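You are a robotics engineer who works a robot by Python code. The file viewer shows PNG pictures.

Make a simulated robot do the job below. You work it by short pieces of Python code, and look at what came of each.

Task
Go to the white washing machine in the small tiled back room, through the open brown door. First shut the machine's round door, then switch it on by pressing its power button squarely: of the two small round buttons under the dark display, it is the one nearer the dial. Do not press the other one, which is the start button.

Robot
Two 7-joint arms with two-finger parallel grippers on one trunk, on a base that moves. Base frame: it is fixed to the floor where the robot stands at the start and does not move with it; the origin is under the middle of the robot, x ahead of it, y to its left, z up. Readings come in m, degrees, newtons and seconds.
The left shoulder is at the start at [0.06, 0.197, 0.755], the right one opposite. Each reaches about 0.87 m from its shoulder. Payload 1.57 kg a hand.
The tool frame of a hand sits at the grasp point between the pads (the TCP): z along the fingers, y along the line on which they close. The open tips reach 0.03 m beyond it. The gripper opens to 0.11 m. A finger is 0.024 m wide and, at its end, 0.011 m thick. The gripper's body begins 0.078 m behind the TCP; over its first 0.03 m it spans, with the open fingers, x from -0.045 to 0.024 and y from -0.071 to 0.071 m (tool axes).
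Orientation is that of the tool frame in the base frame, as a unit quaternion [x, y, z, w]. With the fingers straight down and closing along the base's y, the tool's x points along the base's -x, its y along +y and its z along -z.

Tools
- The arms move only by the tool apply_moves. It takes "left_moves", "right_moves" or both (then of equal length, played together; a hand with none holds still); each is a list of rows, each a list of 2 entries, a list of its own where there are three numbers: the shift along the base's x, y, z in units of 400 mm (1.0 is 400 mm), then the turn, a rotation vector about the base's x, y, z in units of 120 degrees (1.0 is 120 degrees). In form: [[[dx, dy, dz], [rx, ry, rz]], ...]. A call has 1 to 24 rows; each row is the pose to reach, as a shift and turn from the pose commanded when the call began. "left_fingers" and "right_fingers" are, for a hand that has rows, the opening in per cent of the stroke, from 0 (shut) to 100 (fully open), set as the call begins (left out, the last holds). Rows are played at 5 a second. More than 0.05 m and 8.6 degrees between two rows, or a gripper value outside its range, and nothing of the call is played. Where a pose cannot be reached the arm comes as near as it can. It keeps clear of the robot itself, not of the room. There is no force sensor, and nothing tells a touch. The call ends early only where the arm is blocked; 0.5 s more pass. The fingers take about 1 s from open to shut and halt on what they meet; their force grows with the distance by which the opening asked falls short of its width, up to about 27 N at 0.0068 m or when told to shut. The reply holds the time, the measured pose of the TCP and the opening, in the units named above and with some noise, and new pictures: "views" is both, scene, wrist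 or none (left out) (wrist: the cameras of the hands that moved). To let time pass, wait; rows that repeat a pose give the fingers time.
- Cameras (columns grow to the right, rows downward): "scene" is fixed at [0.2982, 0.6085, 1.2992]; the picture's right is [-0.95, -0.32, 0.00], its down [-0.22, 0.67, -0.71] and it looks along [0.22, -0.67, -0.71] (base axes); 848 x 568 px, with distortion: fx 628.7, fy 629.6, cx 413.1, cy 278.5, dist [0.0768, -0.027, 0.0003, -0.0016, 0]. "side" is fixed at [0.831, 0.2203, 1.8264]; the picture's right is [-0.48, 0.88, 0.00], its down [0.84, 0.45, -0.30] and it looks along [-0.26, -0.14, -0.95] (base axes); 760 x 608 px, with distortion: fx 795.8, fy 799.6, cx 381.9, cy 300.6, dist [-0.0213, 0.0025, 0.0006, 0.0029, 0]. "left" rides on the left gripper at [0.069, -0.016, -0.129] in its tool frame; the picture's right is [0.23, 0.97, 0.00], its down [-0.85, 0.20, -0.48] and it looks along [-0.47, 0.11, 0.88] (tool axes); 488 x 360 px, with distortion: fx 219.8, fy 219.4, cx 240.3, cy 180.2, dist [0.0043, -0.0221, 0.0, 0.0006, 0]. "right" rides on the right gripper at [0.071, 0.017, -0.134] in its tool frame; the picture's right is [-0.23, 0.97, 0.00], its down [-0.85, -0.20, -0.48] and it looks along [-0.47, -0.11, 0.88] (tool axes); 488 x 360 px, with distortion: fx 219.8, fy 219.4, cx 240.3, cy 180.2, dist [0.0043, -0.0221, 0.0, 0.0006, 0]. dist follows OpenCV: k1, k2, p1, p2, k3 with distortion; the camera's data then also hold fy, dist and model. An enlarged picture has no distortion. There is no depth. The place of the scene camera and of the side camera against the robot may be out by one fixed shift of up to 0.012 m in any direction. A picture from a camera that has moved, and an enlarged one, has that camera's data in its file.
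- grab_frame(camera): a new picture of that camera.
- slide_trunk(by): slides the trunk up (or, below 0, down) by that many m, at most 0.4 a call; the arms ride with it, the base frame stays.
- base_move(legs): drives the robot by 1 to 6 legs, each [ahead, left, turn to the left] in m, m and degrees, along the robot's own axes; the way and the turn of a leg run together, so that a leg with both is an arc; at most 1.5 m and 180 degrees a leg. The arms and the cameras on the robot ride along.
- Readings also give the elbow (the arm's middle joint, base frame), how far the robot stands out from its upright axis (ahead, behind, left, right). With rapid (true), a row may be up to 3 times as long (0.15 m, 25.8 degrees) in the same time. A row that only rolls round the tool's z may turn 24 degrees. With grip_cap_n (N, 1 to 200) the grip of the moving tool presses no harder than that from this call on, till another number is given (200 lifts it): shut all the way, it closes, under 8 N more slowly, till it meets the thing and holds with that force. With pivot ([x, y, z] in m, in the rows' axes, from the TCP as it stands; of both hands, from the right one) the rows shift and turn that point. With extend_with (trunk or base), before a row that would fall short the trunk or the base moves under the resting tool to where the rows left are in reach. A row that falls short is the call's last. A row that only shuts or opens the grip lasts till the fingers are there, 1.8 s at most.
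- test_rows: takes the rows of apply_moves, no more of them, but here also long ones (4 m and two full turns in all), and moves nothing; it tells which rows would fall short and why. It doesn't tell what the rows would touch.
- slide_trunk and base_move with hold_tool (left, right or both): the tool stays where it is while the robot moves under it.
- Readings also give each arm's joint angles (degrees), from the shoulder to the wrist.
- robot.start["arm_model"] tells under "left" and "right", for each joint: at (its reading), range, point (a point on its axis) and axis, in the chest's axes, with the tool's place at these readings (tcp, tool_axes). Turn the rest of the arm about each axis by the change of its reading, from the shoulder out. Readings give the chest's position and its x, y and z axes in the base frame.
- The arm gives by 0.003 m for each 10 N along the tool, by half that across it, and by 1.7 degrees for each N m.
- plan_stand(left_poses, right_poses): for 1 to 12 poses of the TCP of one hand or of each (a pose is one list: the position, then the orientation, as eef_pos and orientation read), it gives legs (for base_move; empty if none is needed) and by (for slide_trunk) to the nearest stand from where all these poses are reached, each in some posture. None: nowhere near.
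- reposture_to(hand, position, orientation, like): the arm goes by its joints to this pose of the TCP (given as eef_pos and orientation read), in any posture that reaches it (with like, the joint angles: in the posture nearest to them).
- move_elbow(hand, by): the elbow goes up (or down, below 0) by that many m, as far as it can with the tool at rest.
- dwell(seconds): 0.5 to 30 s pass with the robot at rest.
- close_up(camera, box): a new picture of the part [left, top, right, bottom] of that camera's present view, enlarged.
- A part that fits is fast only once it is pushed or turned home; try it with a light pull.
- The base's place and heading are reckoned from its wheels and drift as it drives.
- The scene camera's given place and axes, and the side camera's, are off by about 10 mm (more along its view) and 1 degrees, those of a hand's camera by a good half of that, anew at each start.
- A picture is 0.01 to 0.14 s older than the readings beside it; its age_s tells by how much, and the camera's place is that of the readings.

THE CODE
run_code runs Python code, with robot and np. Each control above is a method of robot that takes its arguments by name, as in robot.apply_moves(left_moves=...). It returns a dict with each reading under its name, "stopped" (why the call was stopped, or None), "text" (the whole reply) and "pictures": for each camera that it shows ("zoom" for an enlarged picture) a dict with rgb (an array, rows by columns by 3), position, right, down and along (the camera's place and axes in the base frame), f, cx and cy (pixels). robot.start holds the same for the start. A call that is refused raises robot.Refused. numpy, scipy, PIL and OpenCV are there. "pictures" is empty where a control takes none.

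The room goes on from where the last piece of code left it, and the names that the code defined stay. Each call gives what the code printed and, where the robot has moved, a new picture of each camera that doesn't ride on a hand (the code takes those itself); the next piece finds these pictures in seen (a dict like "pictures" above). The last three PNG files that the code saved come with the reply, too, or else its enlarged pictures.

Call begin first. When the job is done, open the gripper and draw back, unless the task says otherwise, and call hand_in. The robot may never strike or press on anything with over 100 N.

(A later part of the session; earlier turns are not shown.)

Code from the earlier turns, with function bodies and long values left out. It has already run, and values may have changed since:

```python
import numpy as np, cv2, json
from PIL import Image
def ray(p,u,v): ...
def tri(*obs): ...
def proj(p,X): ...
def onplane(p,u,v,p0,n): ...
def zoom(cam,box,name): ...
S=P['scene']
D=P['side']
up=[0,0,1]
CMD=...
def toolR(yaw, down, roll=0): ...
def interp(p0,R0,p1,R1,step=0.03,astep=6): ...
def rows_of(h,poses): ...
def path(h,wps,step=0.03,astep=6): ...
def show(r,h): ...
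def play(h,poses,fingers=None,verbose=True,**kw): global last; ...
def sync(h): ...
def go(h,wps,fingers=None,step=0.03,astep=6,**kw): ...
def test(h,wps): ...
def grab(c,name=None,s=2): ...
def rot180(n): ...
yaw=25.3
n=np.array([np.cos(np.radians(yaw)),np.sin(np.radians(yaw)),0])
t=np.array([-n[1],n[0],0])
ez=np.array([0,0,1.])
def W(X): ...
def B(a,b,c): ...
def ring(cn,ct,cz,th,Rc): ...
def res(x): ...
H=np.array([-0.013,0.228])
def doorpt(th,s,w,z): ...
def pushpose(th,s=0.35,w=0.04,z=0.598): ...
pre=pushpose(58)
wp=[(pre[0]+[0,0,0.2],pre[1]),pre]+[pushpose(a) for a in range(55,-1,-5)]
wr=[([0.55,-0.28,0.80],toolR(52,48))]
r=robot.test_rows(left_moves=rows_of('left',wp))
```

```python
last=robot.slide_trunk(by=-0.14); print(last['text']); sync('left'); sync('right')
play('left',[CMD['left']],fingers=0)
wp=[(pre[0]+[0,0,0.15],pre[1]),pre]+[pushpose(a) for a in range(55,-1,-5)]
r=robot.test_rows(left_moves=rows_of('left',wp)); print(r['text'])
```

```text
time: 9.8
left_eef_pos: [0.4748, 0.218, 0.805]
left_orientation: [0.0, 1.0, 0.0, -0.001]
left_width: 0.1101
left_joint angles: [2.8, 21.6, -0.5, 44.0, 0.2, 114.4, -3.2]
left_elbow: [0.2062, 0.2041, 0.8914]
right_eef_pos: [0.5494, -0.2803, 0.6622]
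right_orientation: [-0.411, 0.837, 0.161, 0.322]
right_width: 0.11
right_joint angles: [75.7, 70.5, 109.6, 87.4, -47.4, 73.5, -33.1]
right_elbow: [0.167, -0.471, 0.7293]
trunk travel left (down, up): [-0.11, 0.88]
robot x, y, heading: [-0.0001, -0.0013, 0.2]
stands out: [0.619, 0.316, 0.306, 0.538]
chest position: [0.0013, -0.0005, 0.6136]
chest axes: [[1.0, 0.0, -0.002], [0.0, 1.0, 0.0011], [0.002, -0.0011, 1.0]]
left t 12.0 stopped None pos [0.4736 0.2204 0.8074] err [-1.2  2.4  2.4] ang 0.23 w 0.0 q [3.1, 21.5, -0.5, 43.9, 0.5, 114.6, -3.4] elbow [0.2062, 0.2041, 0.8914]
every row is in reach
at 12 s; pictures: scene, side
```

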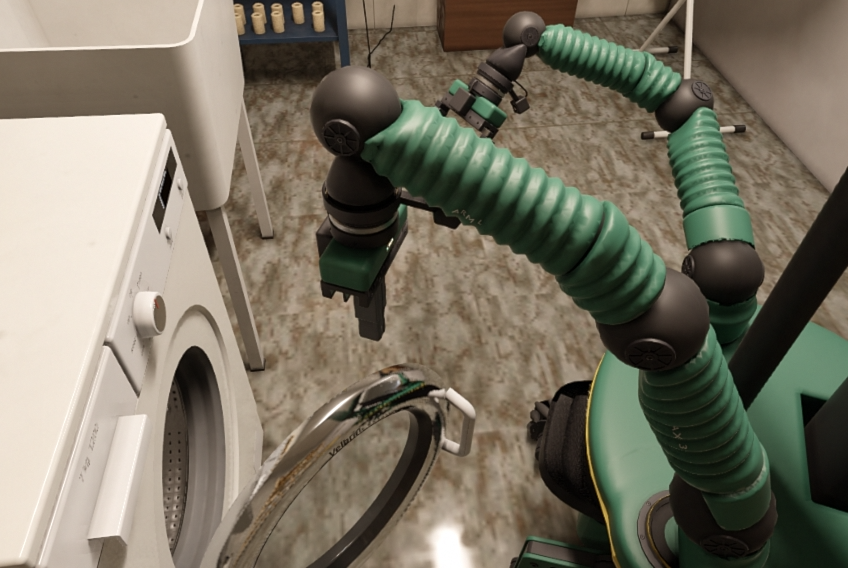

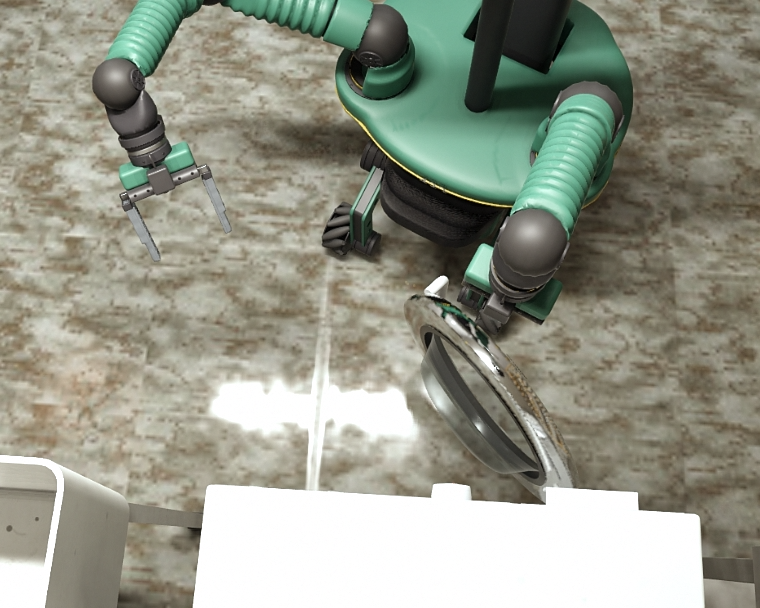

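```python
go('left',wp[:1])
go('left',wp[1:2],step=0.02)
grab('left','l1'); grab('right','r3')
```

```text
left t 13.4 stopped None pos [0.3881 0.1971 0.7765] err [-1.0737  1.2961  1.6505] ang 0.24 w 0.0 q [3.8, -10.0, 0.1, 90.1, 4.9, 88.7, -23.1] elbow [0.0398, 0.1955, 0.9281]
left t 15.4 stopped None pos [0.3891 0.1973 0.6272] err [-0.0737  1.4961  2.3505] ang 0.35 w 0.0 q [3.4, -11.0, -0.3, 118.9, 5.5, 61.2, -25.7] elbow [0.0353, 0.1934, 0.9262]
at 15 s; pictures: scene, side, l1.png, r3.png
```

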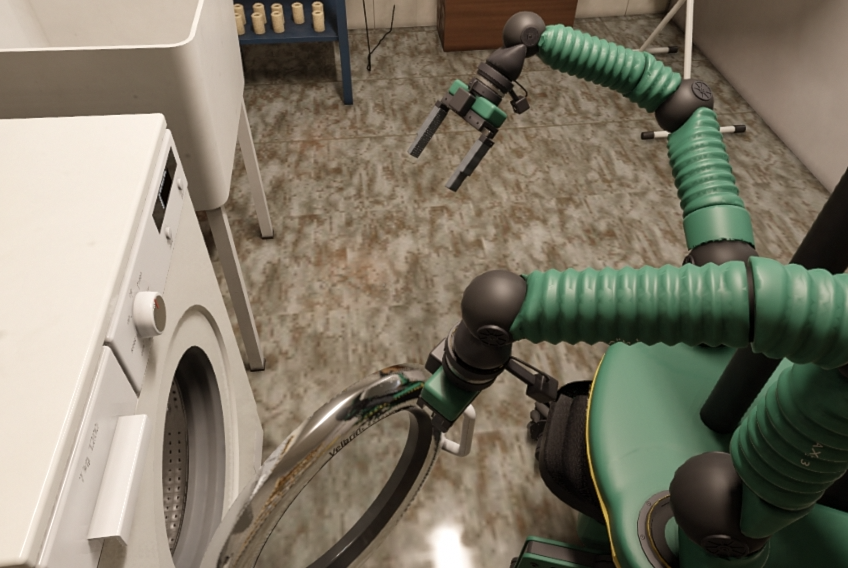

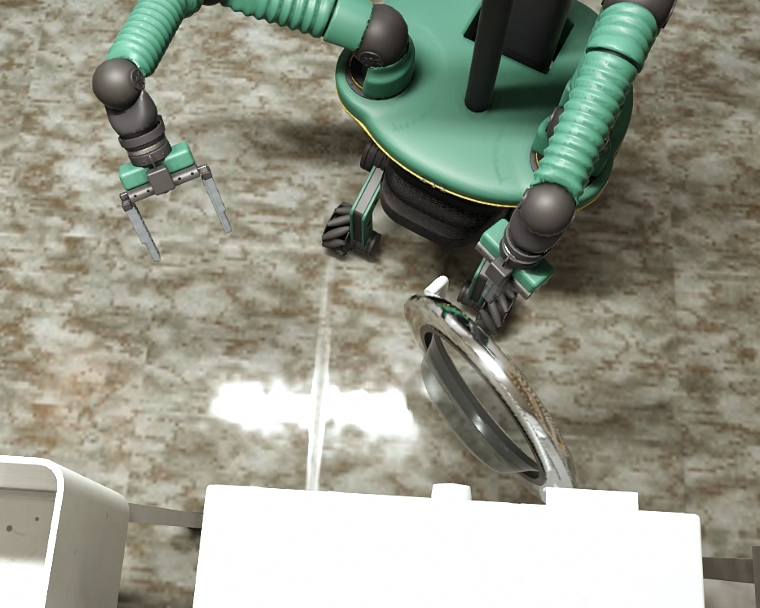

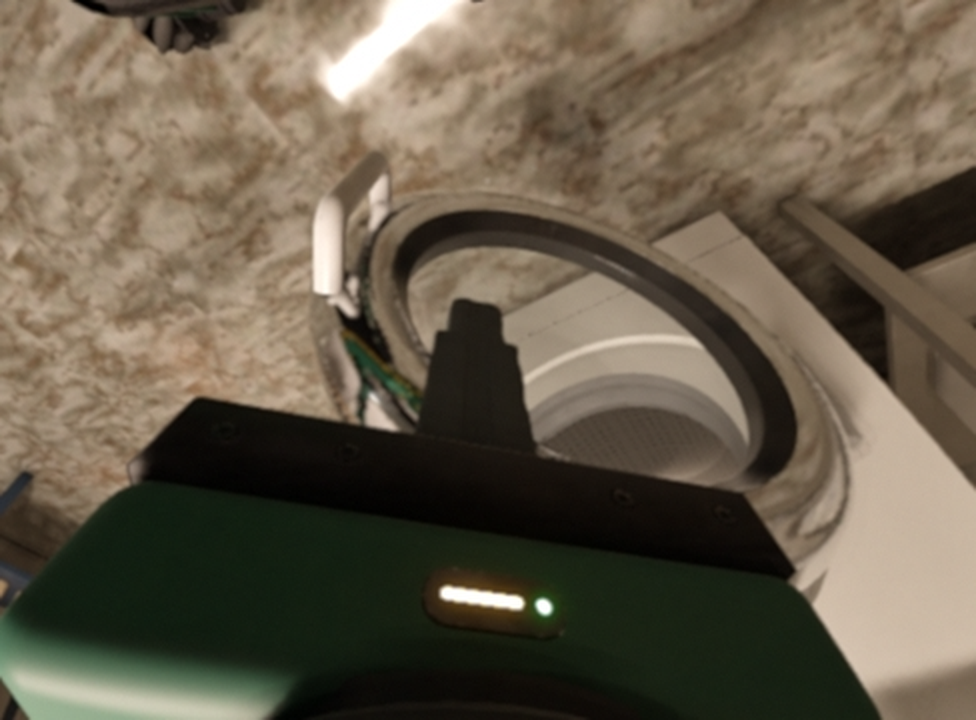

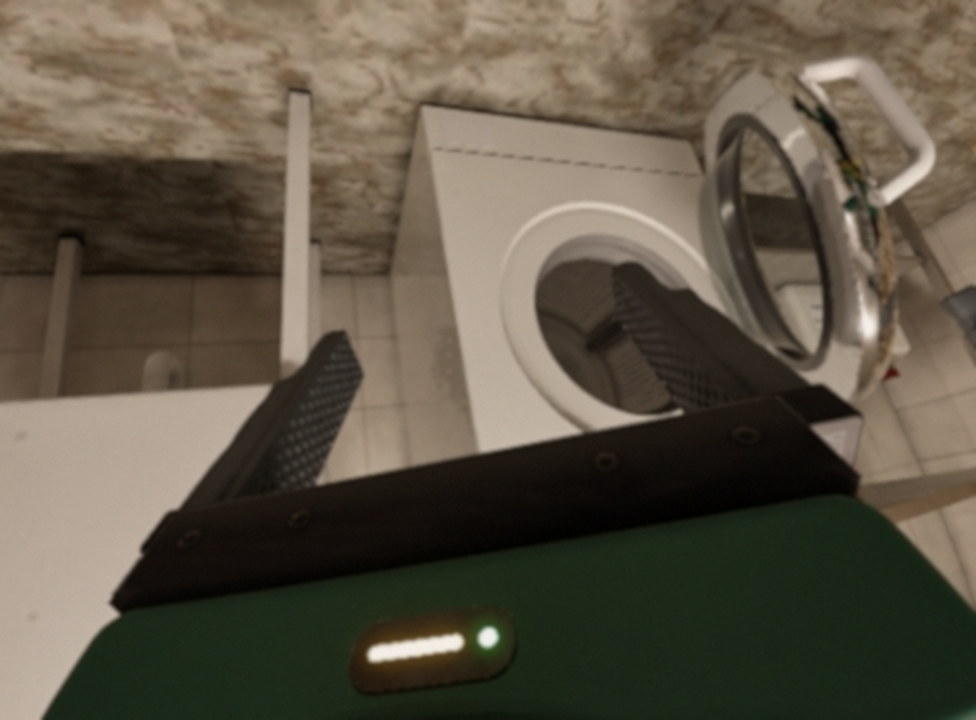

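```python
CMD['left']=(CMD['left'][0]+np.array([-0.0005,0.0015,0.002]),CMD['left'][1])
play('left',[pushpose(a) for a in np.linspace(56.5,30,24)])
grab('left','l2'); grab('right','r4'); zoom('side',[300,260,640,530],'z6');
```

```text
left t 20.7 stopped None pos [0.5372 0.1194 0.6226] err [-0.6248 -0.584   1.5416] ang 0.17 w 0.0 q [-4.2, 9.1, 6.0, 100.3, -2.4, 47.7, 3.7] elbow [0.1437, 0.1891, 0.9184]
z6 (607, 760, 3) 1777.1 183.7 93.0
at 21 s; pictures: scene, side, l2.png, r4.png, z6.png
```

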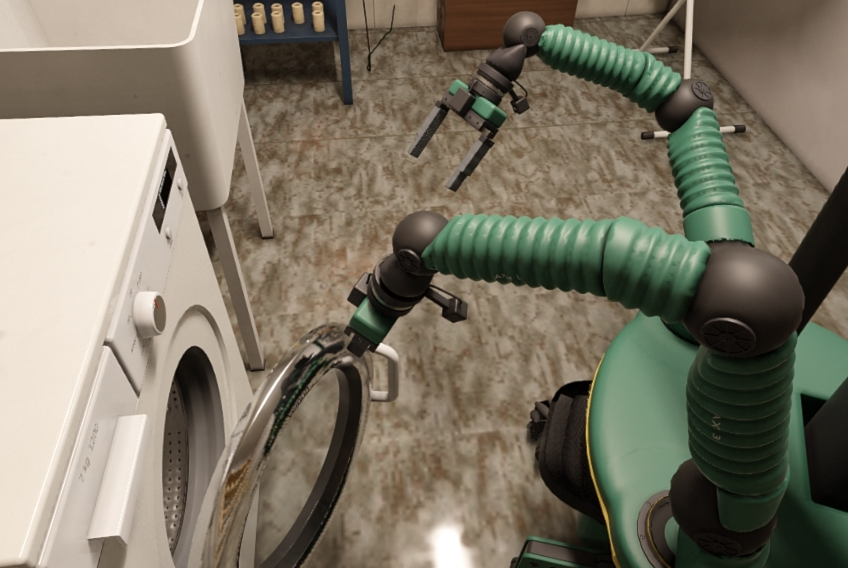

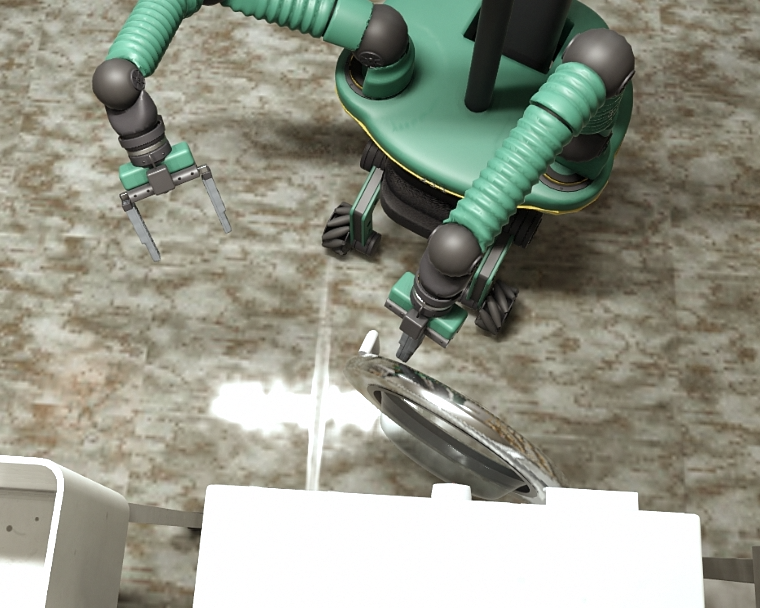

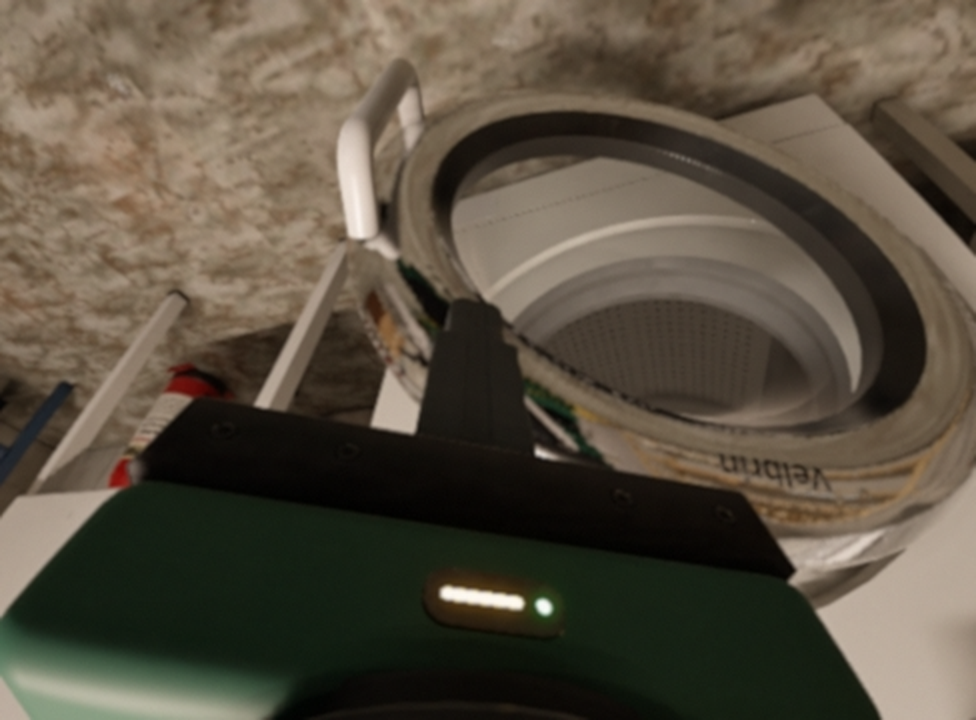

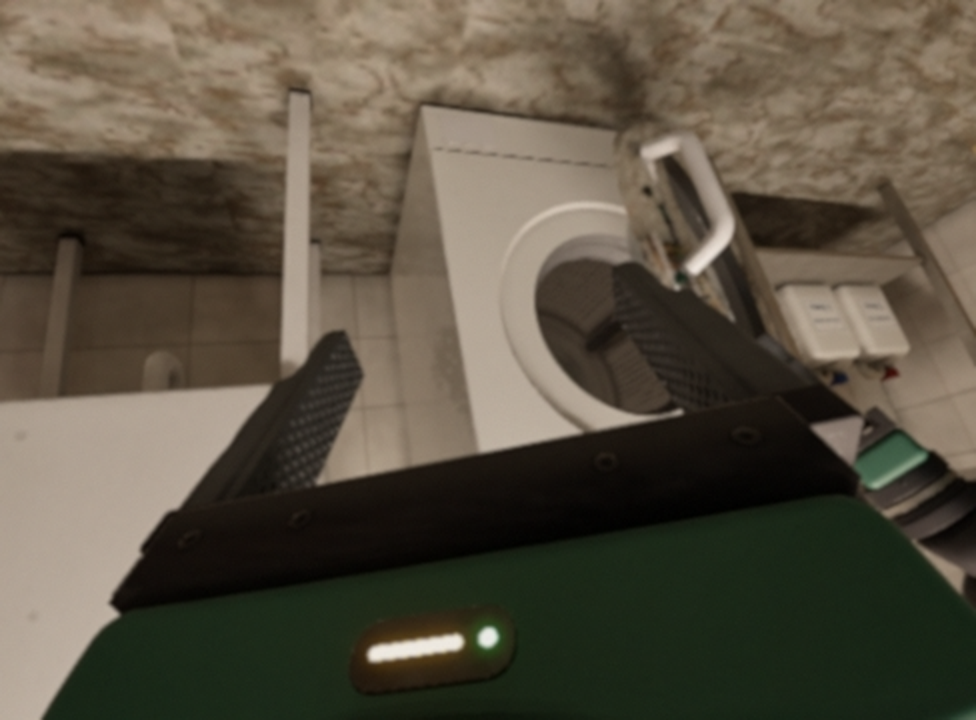

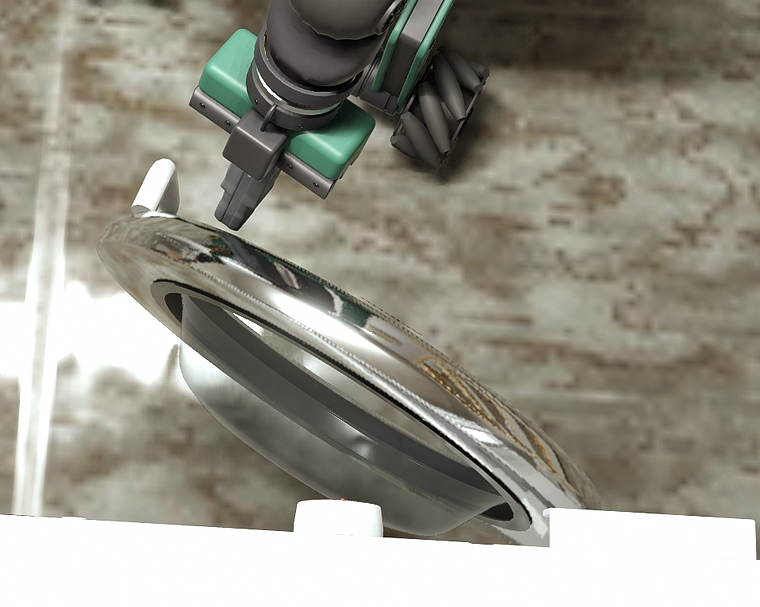

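```python
def pushpose(th,s=0.35,w=0.04,z=0.598):
    down=np.interp(th,[8,20,30],[22,48,67.3]); yw=np.interp(th,[8,30],[15,-7.5])
    Rr=toolR(yw,down); M=Rr.as_matrix()
    return doorpt(th,s,w,z)-0.03*M[:,2]+0.012*M[:,0],Rr
r=robot.test_rows(left_moves=rows_of('left',[pushpose(a) for a in np.linspace(28,-2,16)])); print(r['text'])
if 'every row' in r['text']:
    play('left',[pushpose(a) for a in np.linspace(29,8,24)])
    grab('left','l3'); grab('right','r5'); zoom('side',[280,340,620,560],'z7');
```

```text
every row is in reach
left t 26.2 stopped None pos [0.6644 0.107  0.5986] err [ 0.9097 -1.1512  0.488 ] ang 0.34 w 0.0 q [-27.0, 25.5, -7.7, 108.6, -114.8, 33.9, 137.3] elbow [0.2108, 0.1237, 0.8796]
z7 (607, 760, 3) 1776.2 228.5 -29.3
at 26 s; pictures: scene, side, l3.png, r5.png, z7.png
```

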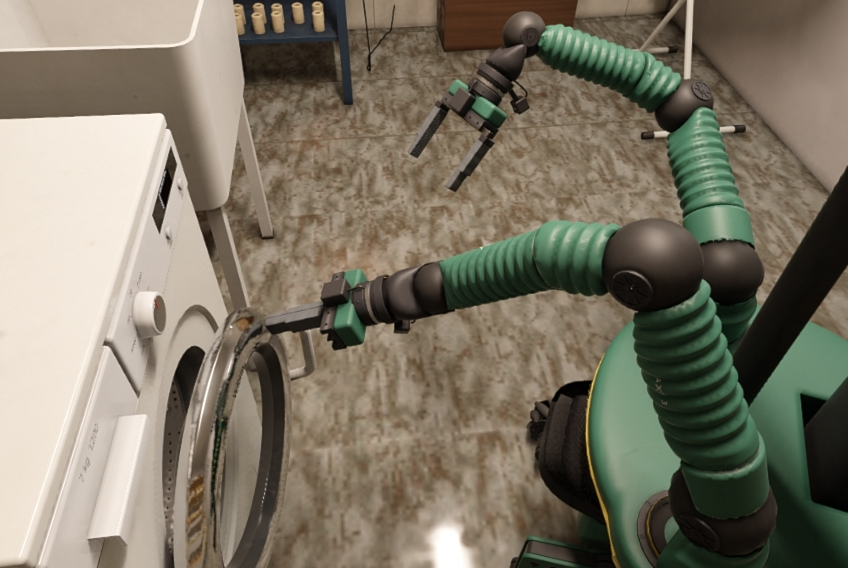

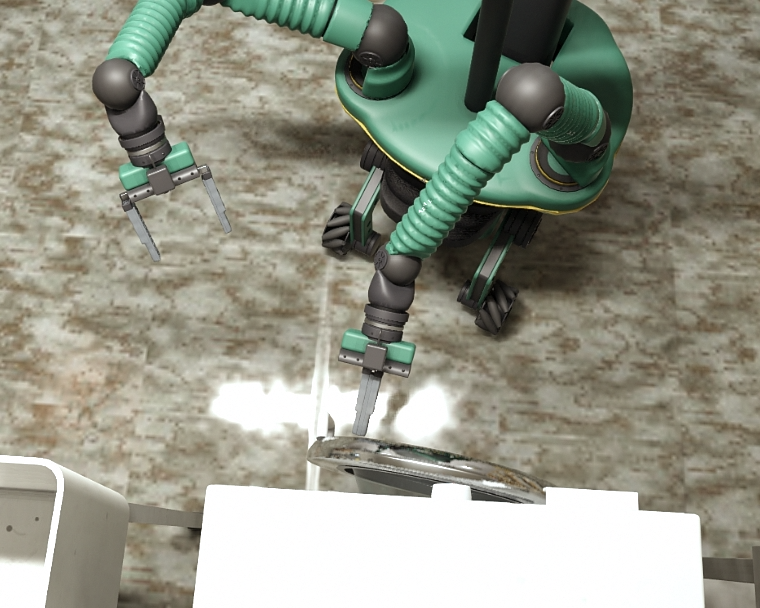

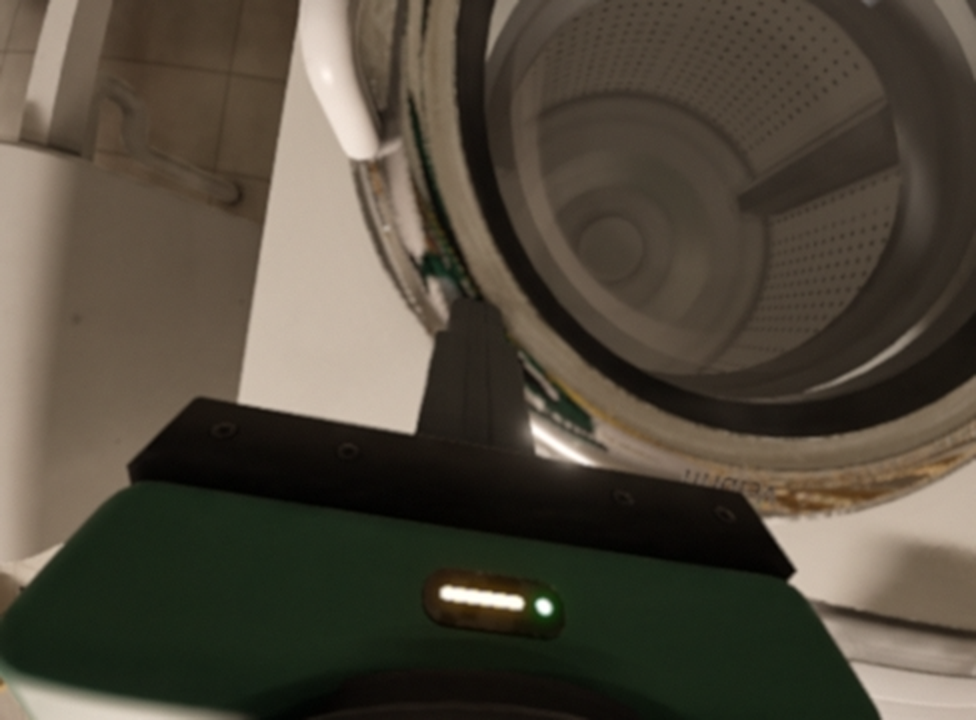

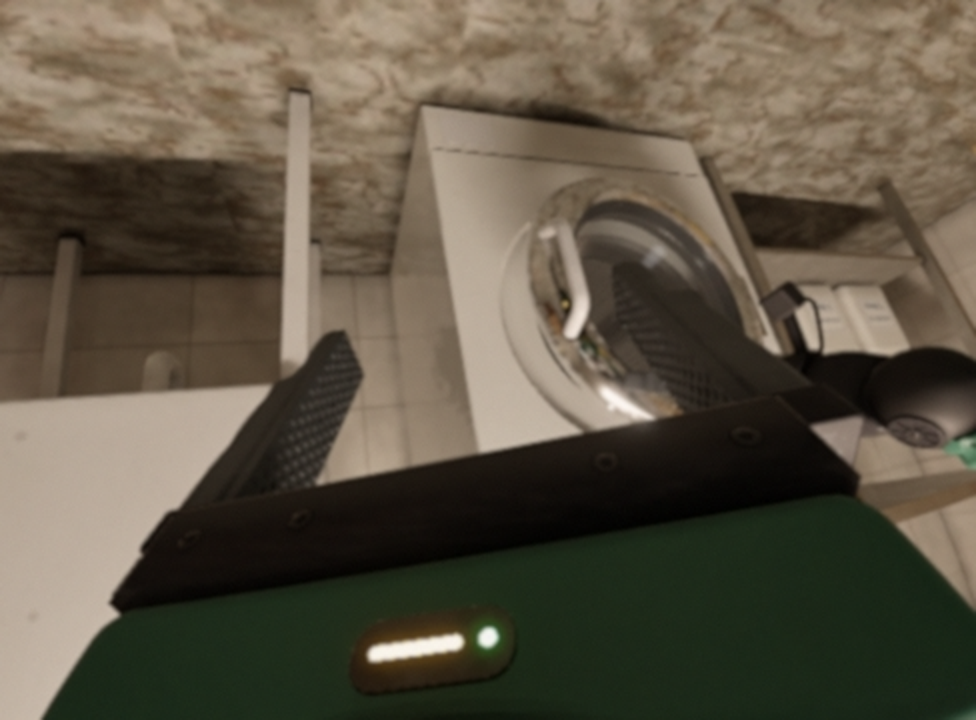

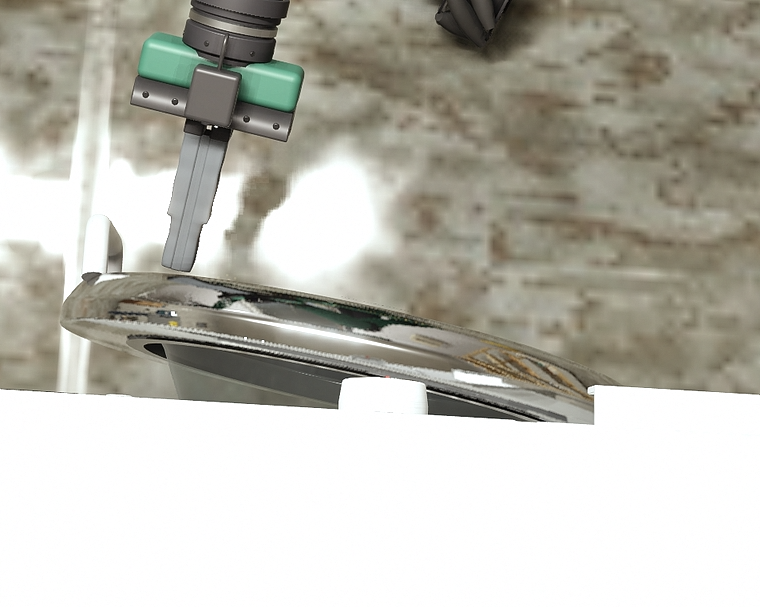

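```python
def meas(h,k=4):
    ps=[]
    for i in range(k):
        r=robot.grab_frame(camera=h)
        if h+'_eef_pos' in r: ps.append(r[h+'_eef_pos'])
    return np.mean(ps,0) if ps else None
def Wv(v): return np.array([v@n,v@t,v[2]])
def stepdoor(ths,lim=0.004):
    global TH
    for a in ths:
        pose=pushpose(a,s=0.355,z=0.600)
        r=play('left',path('left',[pose],step=0.003),verbose=False); TH=a
        e=Wv(np.array(r['left_eef_pos'])-CMD['left'][0])
        print(a,r['time'],'err mm',np.round(e*1000,1),'pos',W(r['left_eef_pos']),r['stopped'])
        if e[0]<-lim or r['stopped']: break
stepdoor([7,6,5,4,3.5,3,2.5,2,1.5,1,0.5,0])
grab('right','r6'); zoom('side',[280,340,620,560],'z7'); zoom('scene',[120,270,360,568],'z8');
```

```text
7 27.1 err mm [ 0.9 -0.3  0.6] pos [-0.1269 -0.114   0.6007] None
6 28.0 err mm [-0.3 -0.5 -0.4] pos [-0.122  -0.1156  0.5997] None
5 29.0 err mm [1.5 1.2 0.7] pos [-0.1141 -0.1152  0.6008] None
4 29.9 err mm [-0.1  0.8 -0.3] pos [-0.1095 -0.1168  0.5998] None
3.5 30.8 err mm [ 1.4  1.1 -0.1] pos [-0.105  -0.1171  0.6   ] None
3 31.6 err mm [ 0.1 -1.4  1.1] pos [-0.1032 -0.12    0.6012] None
2.5 32.4 err mm [-0.4 -0.6  0.7] pos [-0.1006 -0.1198  0.6008] None
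2 33.8 err mm [ 1.  -1.5  0.3] pos [-0.0962 -0.1211  0.6004] None
1.5 34.6 err mm [-0.  -1.6 -0. ] pos [-0.0941 -0.1216  0.6001] None
1 35.4 err mm [0.5 0.4 0.3] pos [-0.0905 -0.12    0.6004] None
0.5 36.3 err mm [-0.7 -0.4  1. ] pos [-0.0886 -0.1213  0.6011] None
0 37.2 err mm [ 0.6 -0.6  0.5] pos [-0.0842 -0.1218  0.6006] None
z7 (607, 760, 3) 1776.2 228.5 -29.3
z8 (572, 848, 3) 1226.5 755.7 16.4
at 37 s; pictures: scene, side, r6.png, z7.png, z8.png
```

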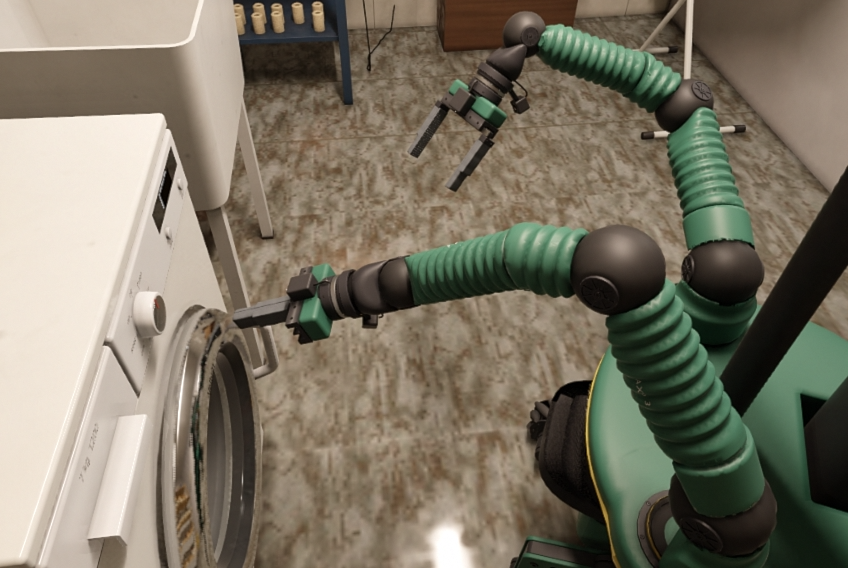

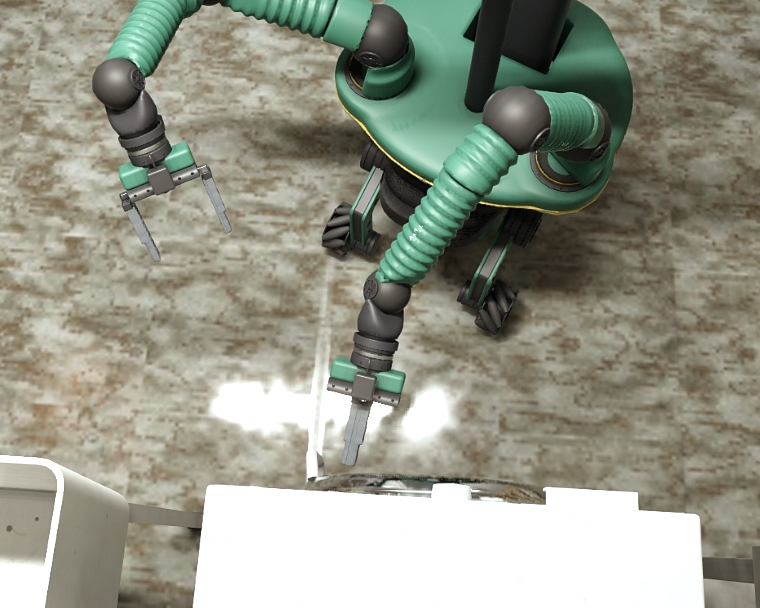

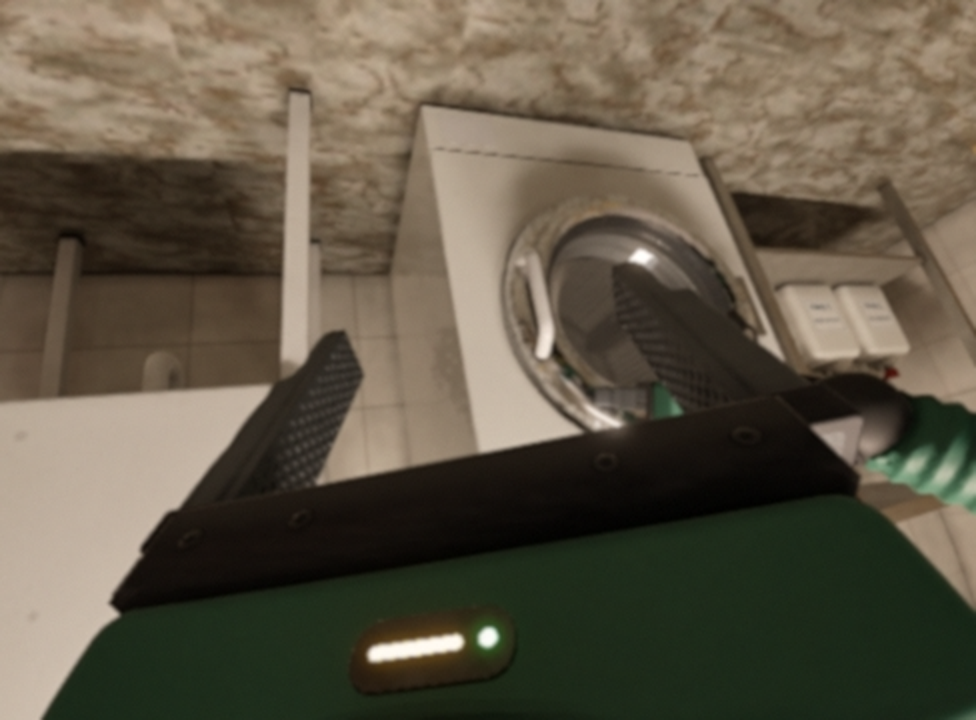

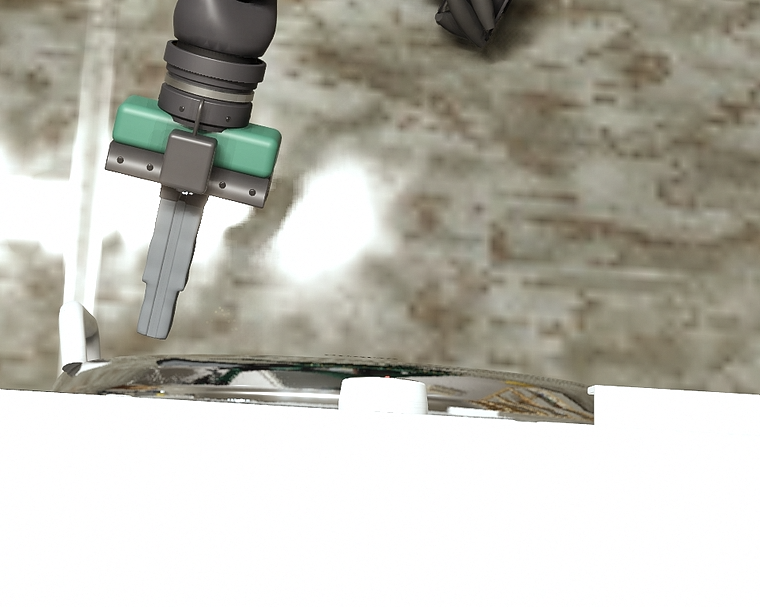

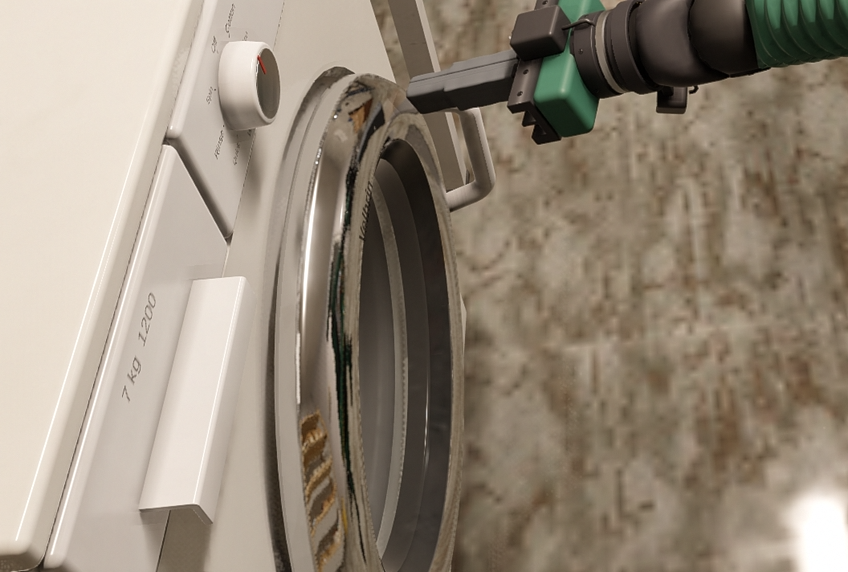

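```python
def zq(cam,box): return robot.close_up(camera=cam,box=box)['pictures']['zoom']
hb=[220,310,320,390]
ref=zq('scene',hb); Image.fromarray(ref['rgb']).save('h0.png')
p0,R0=CMD['left']
for k in range(1,14):
    r=play('left',[(p0+n*0.002*k,R0)],verbose=False)
    e=Wv(np.array(r['left_eef_pos'])-CMD['left'][0])
    print(k*2,r['time'],'err mm',np.round(e*1000,1),'pos',W(r['left_eef_pos']),r['stopped'])
    if e[0]<-0.003 or r['stopped']: break
a=zq('scene',hb); Image.fromarray(a['rgb']).save('h1.png')
zoom('side',[280,340,620,560],'z7');
```

```text
2 37.6 err mm [-0.5  0.5  0.5] pos [-0.0833 -0.1207  0.6006] None
4 38.1 err mm [ 0.8 -0.1 -0.4] pos [-0.08   -0.1213  0.5997] None
6 38.8 err mm [ 0.2 -0.4  1.1] pos [-0.0786 -0.1216  0.6012] None
8 39.4 err mm [-0.7 -0.8 -0.3] pos [-0.0775 -0.122   0.5998] None
10 39.8 err mm [-2.2 -1.   0.1] pos [-0.077  -0.1222  0.6002] None
12 40.2 err mm [-4.2 -1.   0.2] pos [-0.077  -0.1222  0.6003] None
z7 (607, 760, 3) 1776.2 228.5 -29.3
at 40 s; pictures: scene, side, h0.png, h1.png, z7.png
```

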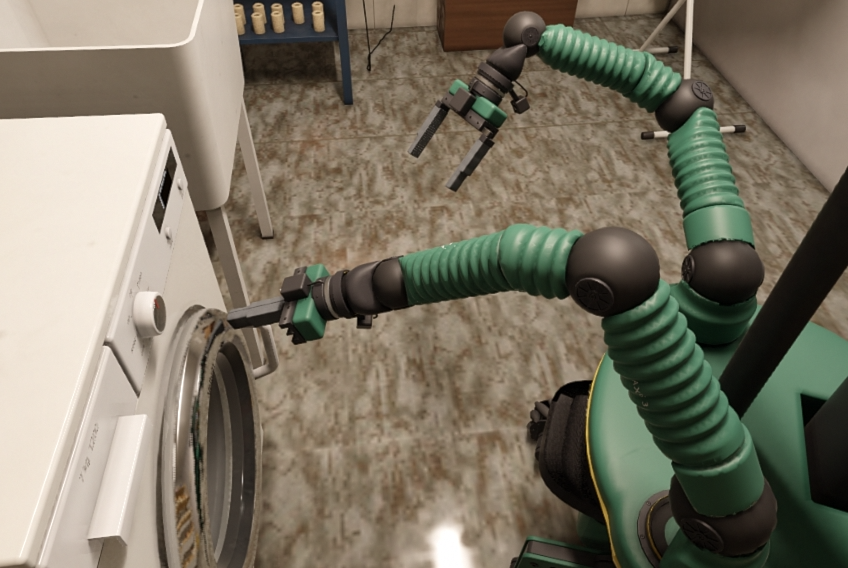

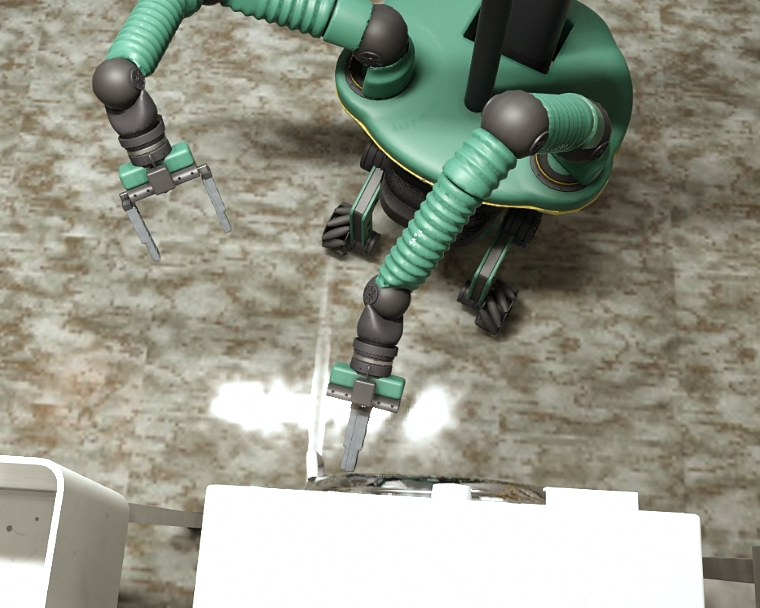

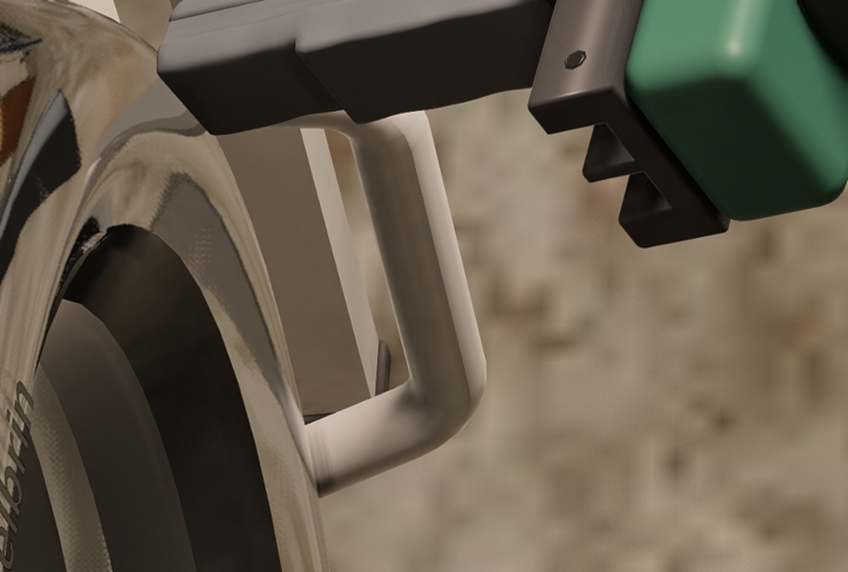

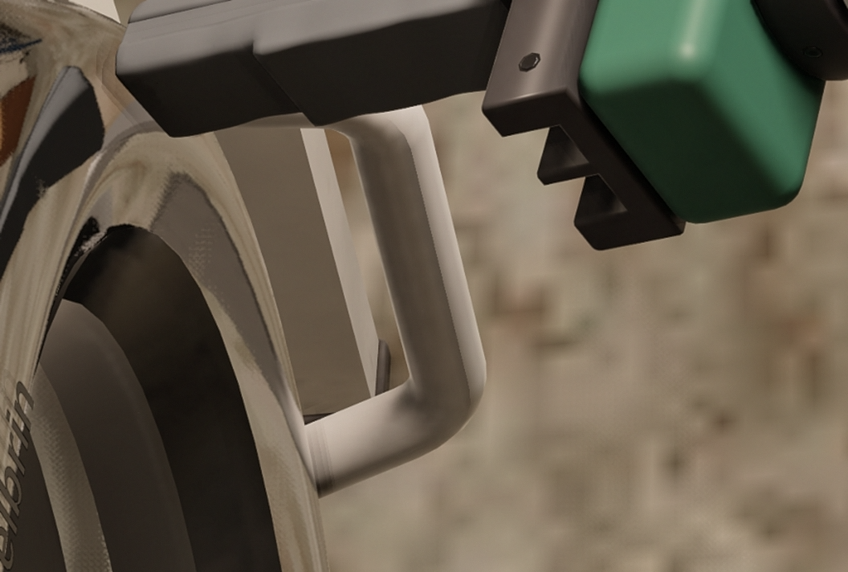

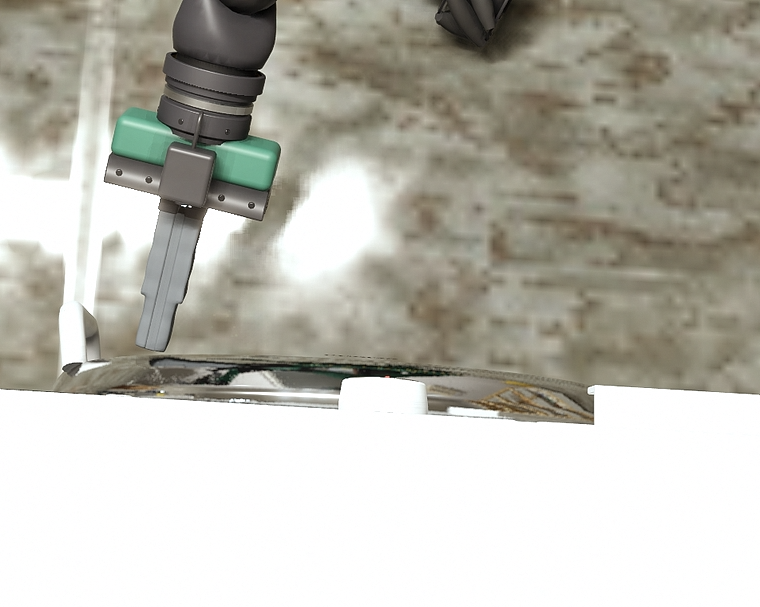

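```python
for k in (13.5,15):
    r=play('left',[(p0+n*0.001*k,R0)],verbose=False)
    e=Wv(np.array(r['left_eef_pos'])-CMD['left'][0]); print(k,r['time'],'err mm',np.round(e*1000,1),'pos',W(r['left_eef_pos']),r['stopped'])
a=zq('scene',hb)
go('left',[(p0-n*0.02,R0)],step=0.008)
go('left',[(p0-n*0.08+ez*0.03,R0)],step=0.02)
robot.dwell(seconds=2)
b=zq('scene',hb)
def shift(a,b,sl=np.s_[280:520,250:520]):
    g=lambda p: cv2.GaussianBlur(cv2.cvtColor(p['rgb'],cv2.COLOR_RGB2GRAY).astype(np.float32),(0,0),2)
    A,Bb=g(a),g(b); T=A[330:480,395:495]; m=cv2.matchTemplate(Bb[300:510,365:525],T,cv2.TM_CCOEFF_NORMED); _,mv,_,loc=cv2.minMaxLoc(m); return (loc[0]-30,loc[1]-30,round(mv,3))
print('handle shift px (0.27 mm each): pressed',shift(ref,a),'released',shift(ref,b))
Image.fromarray(b['rgb']).save('h2.png')
zoom('side',[290,430,590,530],'z7'); zoom('scene',[120,270,360,568],'z8');
```

```text
13.5 40.6 err mm [-5.  -1.   1.2] pos [-0.0763 -0.1222  0.6013] None
15 40.9 err mm [-6.5 -1.   1.2] pos [-0.0763 -0.1222  0.6013] None
left t 42.4 stopped None pos [0.6963 0.1065 0.6008] err [ 1.2334 -1.1217  0.688 ] ang 0.42 w 0.0 q [-25.5, 29.6, -7.7, 101.1, -112.0, 31.8, 133.1] elbow [0.2272, 0.1218, 0.8693]
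left t 44.0 stopped None pos [0.6406 0.0812 0.6303] err [-0.2216 -0.7803  0.188 ] ang 0.51 w 0.0 q [-25.9, 20.2, -0.3, 109.9, -106.1, 38.7, 127.7] elbow [0.1869, 0.1365, 0.8987]
handle shift px (0.27 mm each): pressed (0, 0, 0.999) released (0, 0, 0.999)
z7 (607, 760, 3) 2014.0 233.6 -149.2
z8 (572, 848, 3) 1226.5 755.7 16.4
at 46 s; pictures: scene, side, h2.png, z7.png, z8.png
```

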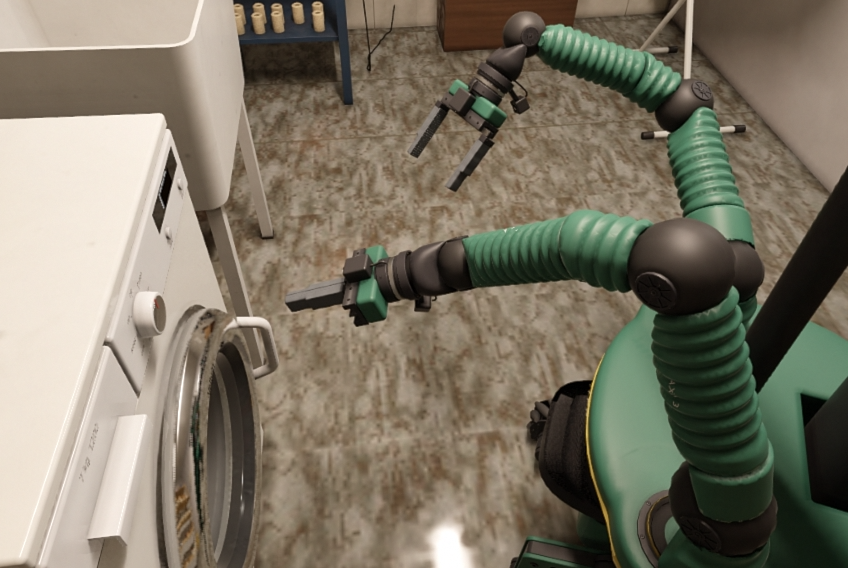

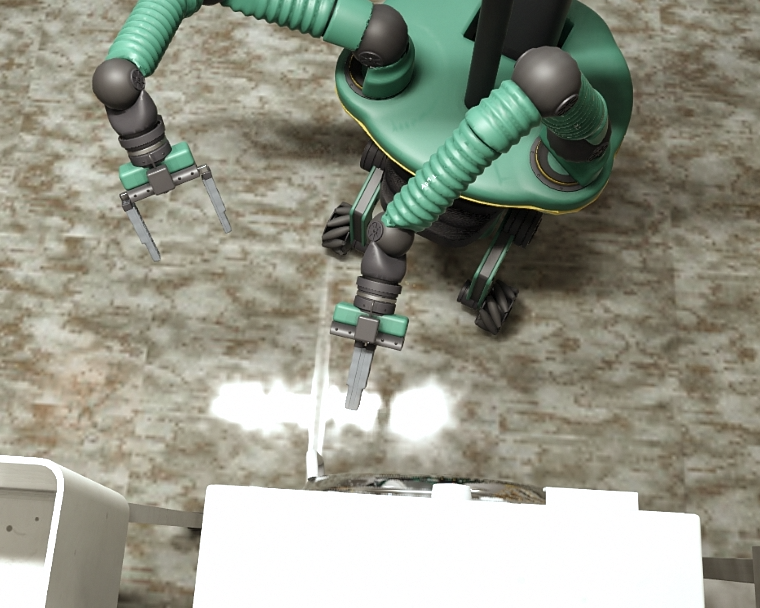

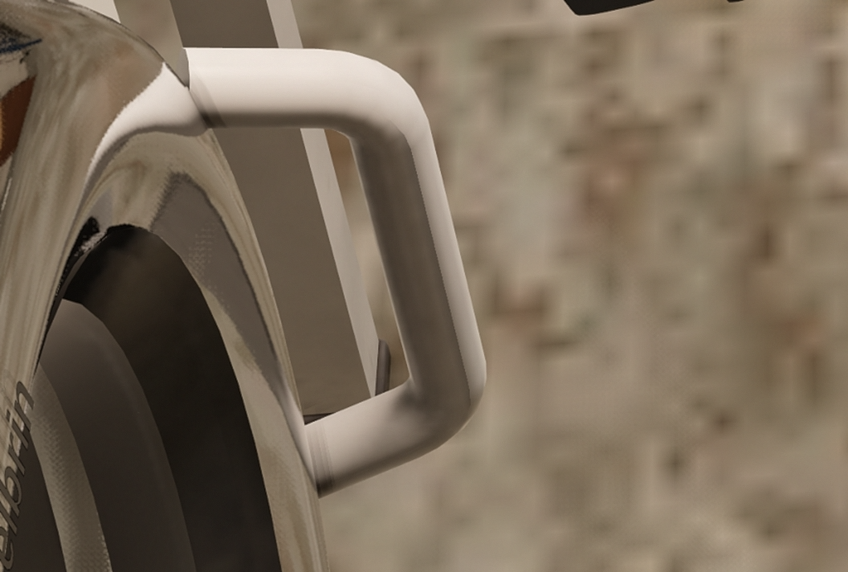

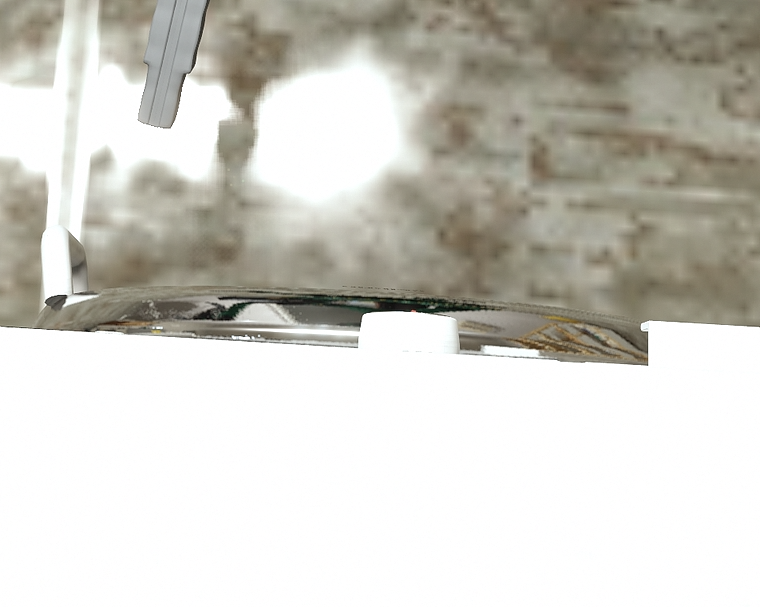

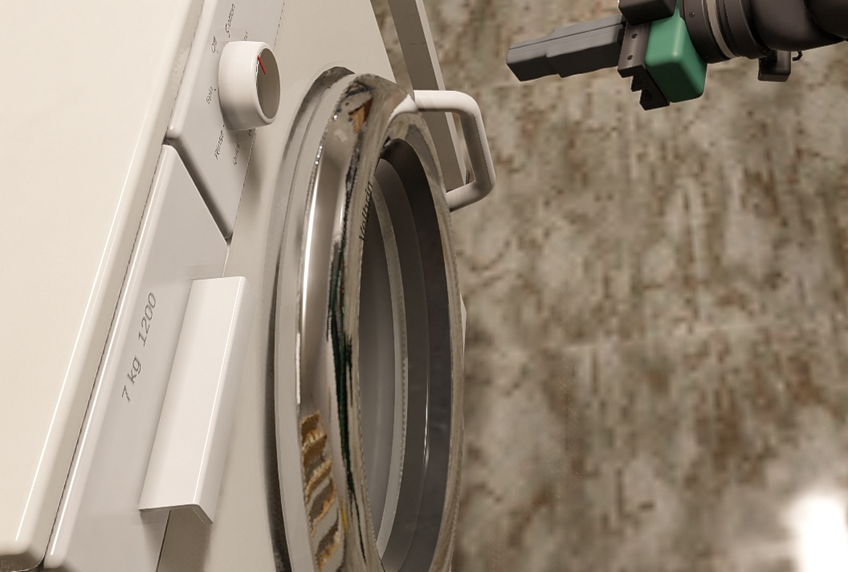

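```python
RB=toolR(yaw,0)
wb=[(B(-0.17,-0.13,0.72),toolR(20,10)),(B(-0.15,-0.14,0.766),RB)]
r=robot.test_rows(left_moves=rows_of('left',wb+[(B(-0.04,-0.14,0.766),RB)])); print(r['text'])
if 'every row' in r['text']:
    go('left',wb,step=0.02,astep=4)
    grab('left','l4'); zoom('left',[140,60,340,210],'z9')
    zoom('scene',[130,140,250,260],'z10')
```

```text
every row is in reach
left t 48.1 stopped None pos [0.6625 0.0686 0.7668] err [ 0.2823 -2.7248  0.8   ] ang 0.35 w 0.0 q [-27.5, 23.4, 4.7, 95.0, -108.4, 62.3, 122.3] elbow [0.1968, 0.1206, 0.8856]
z9 (360, 488, 3) 524.3 244.9 288.2
z10 (572, 848, 3) 3026.0 1483.0 659.5
at 48 s; pictures: scene, side, l4.png, z9.png, z10.png
```

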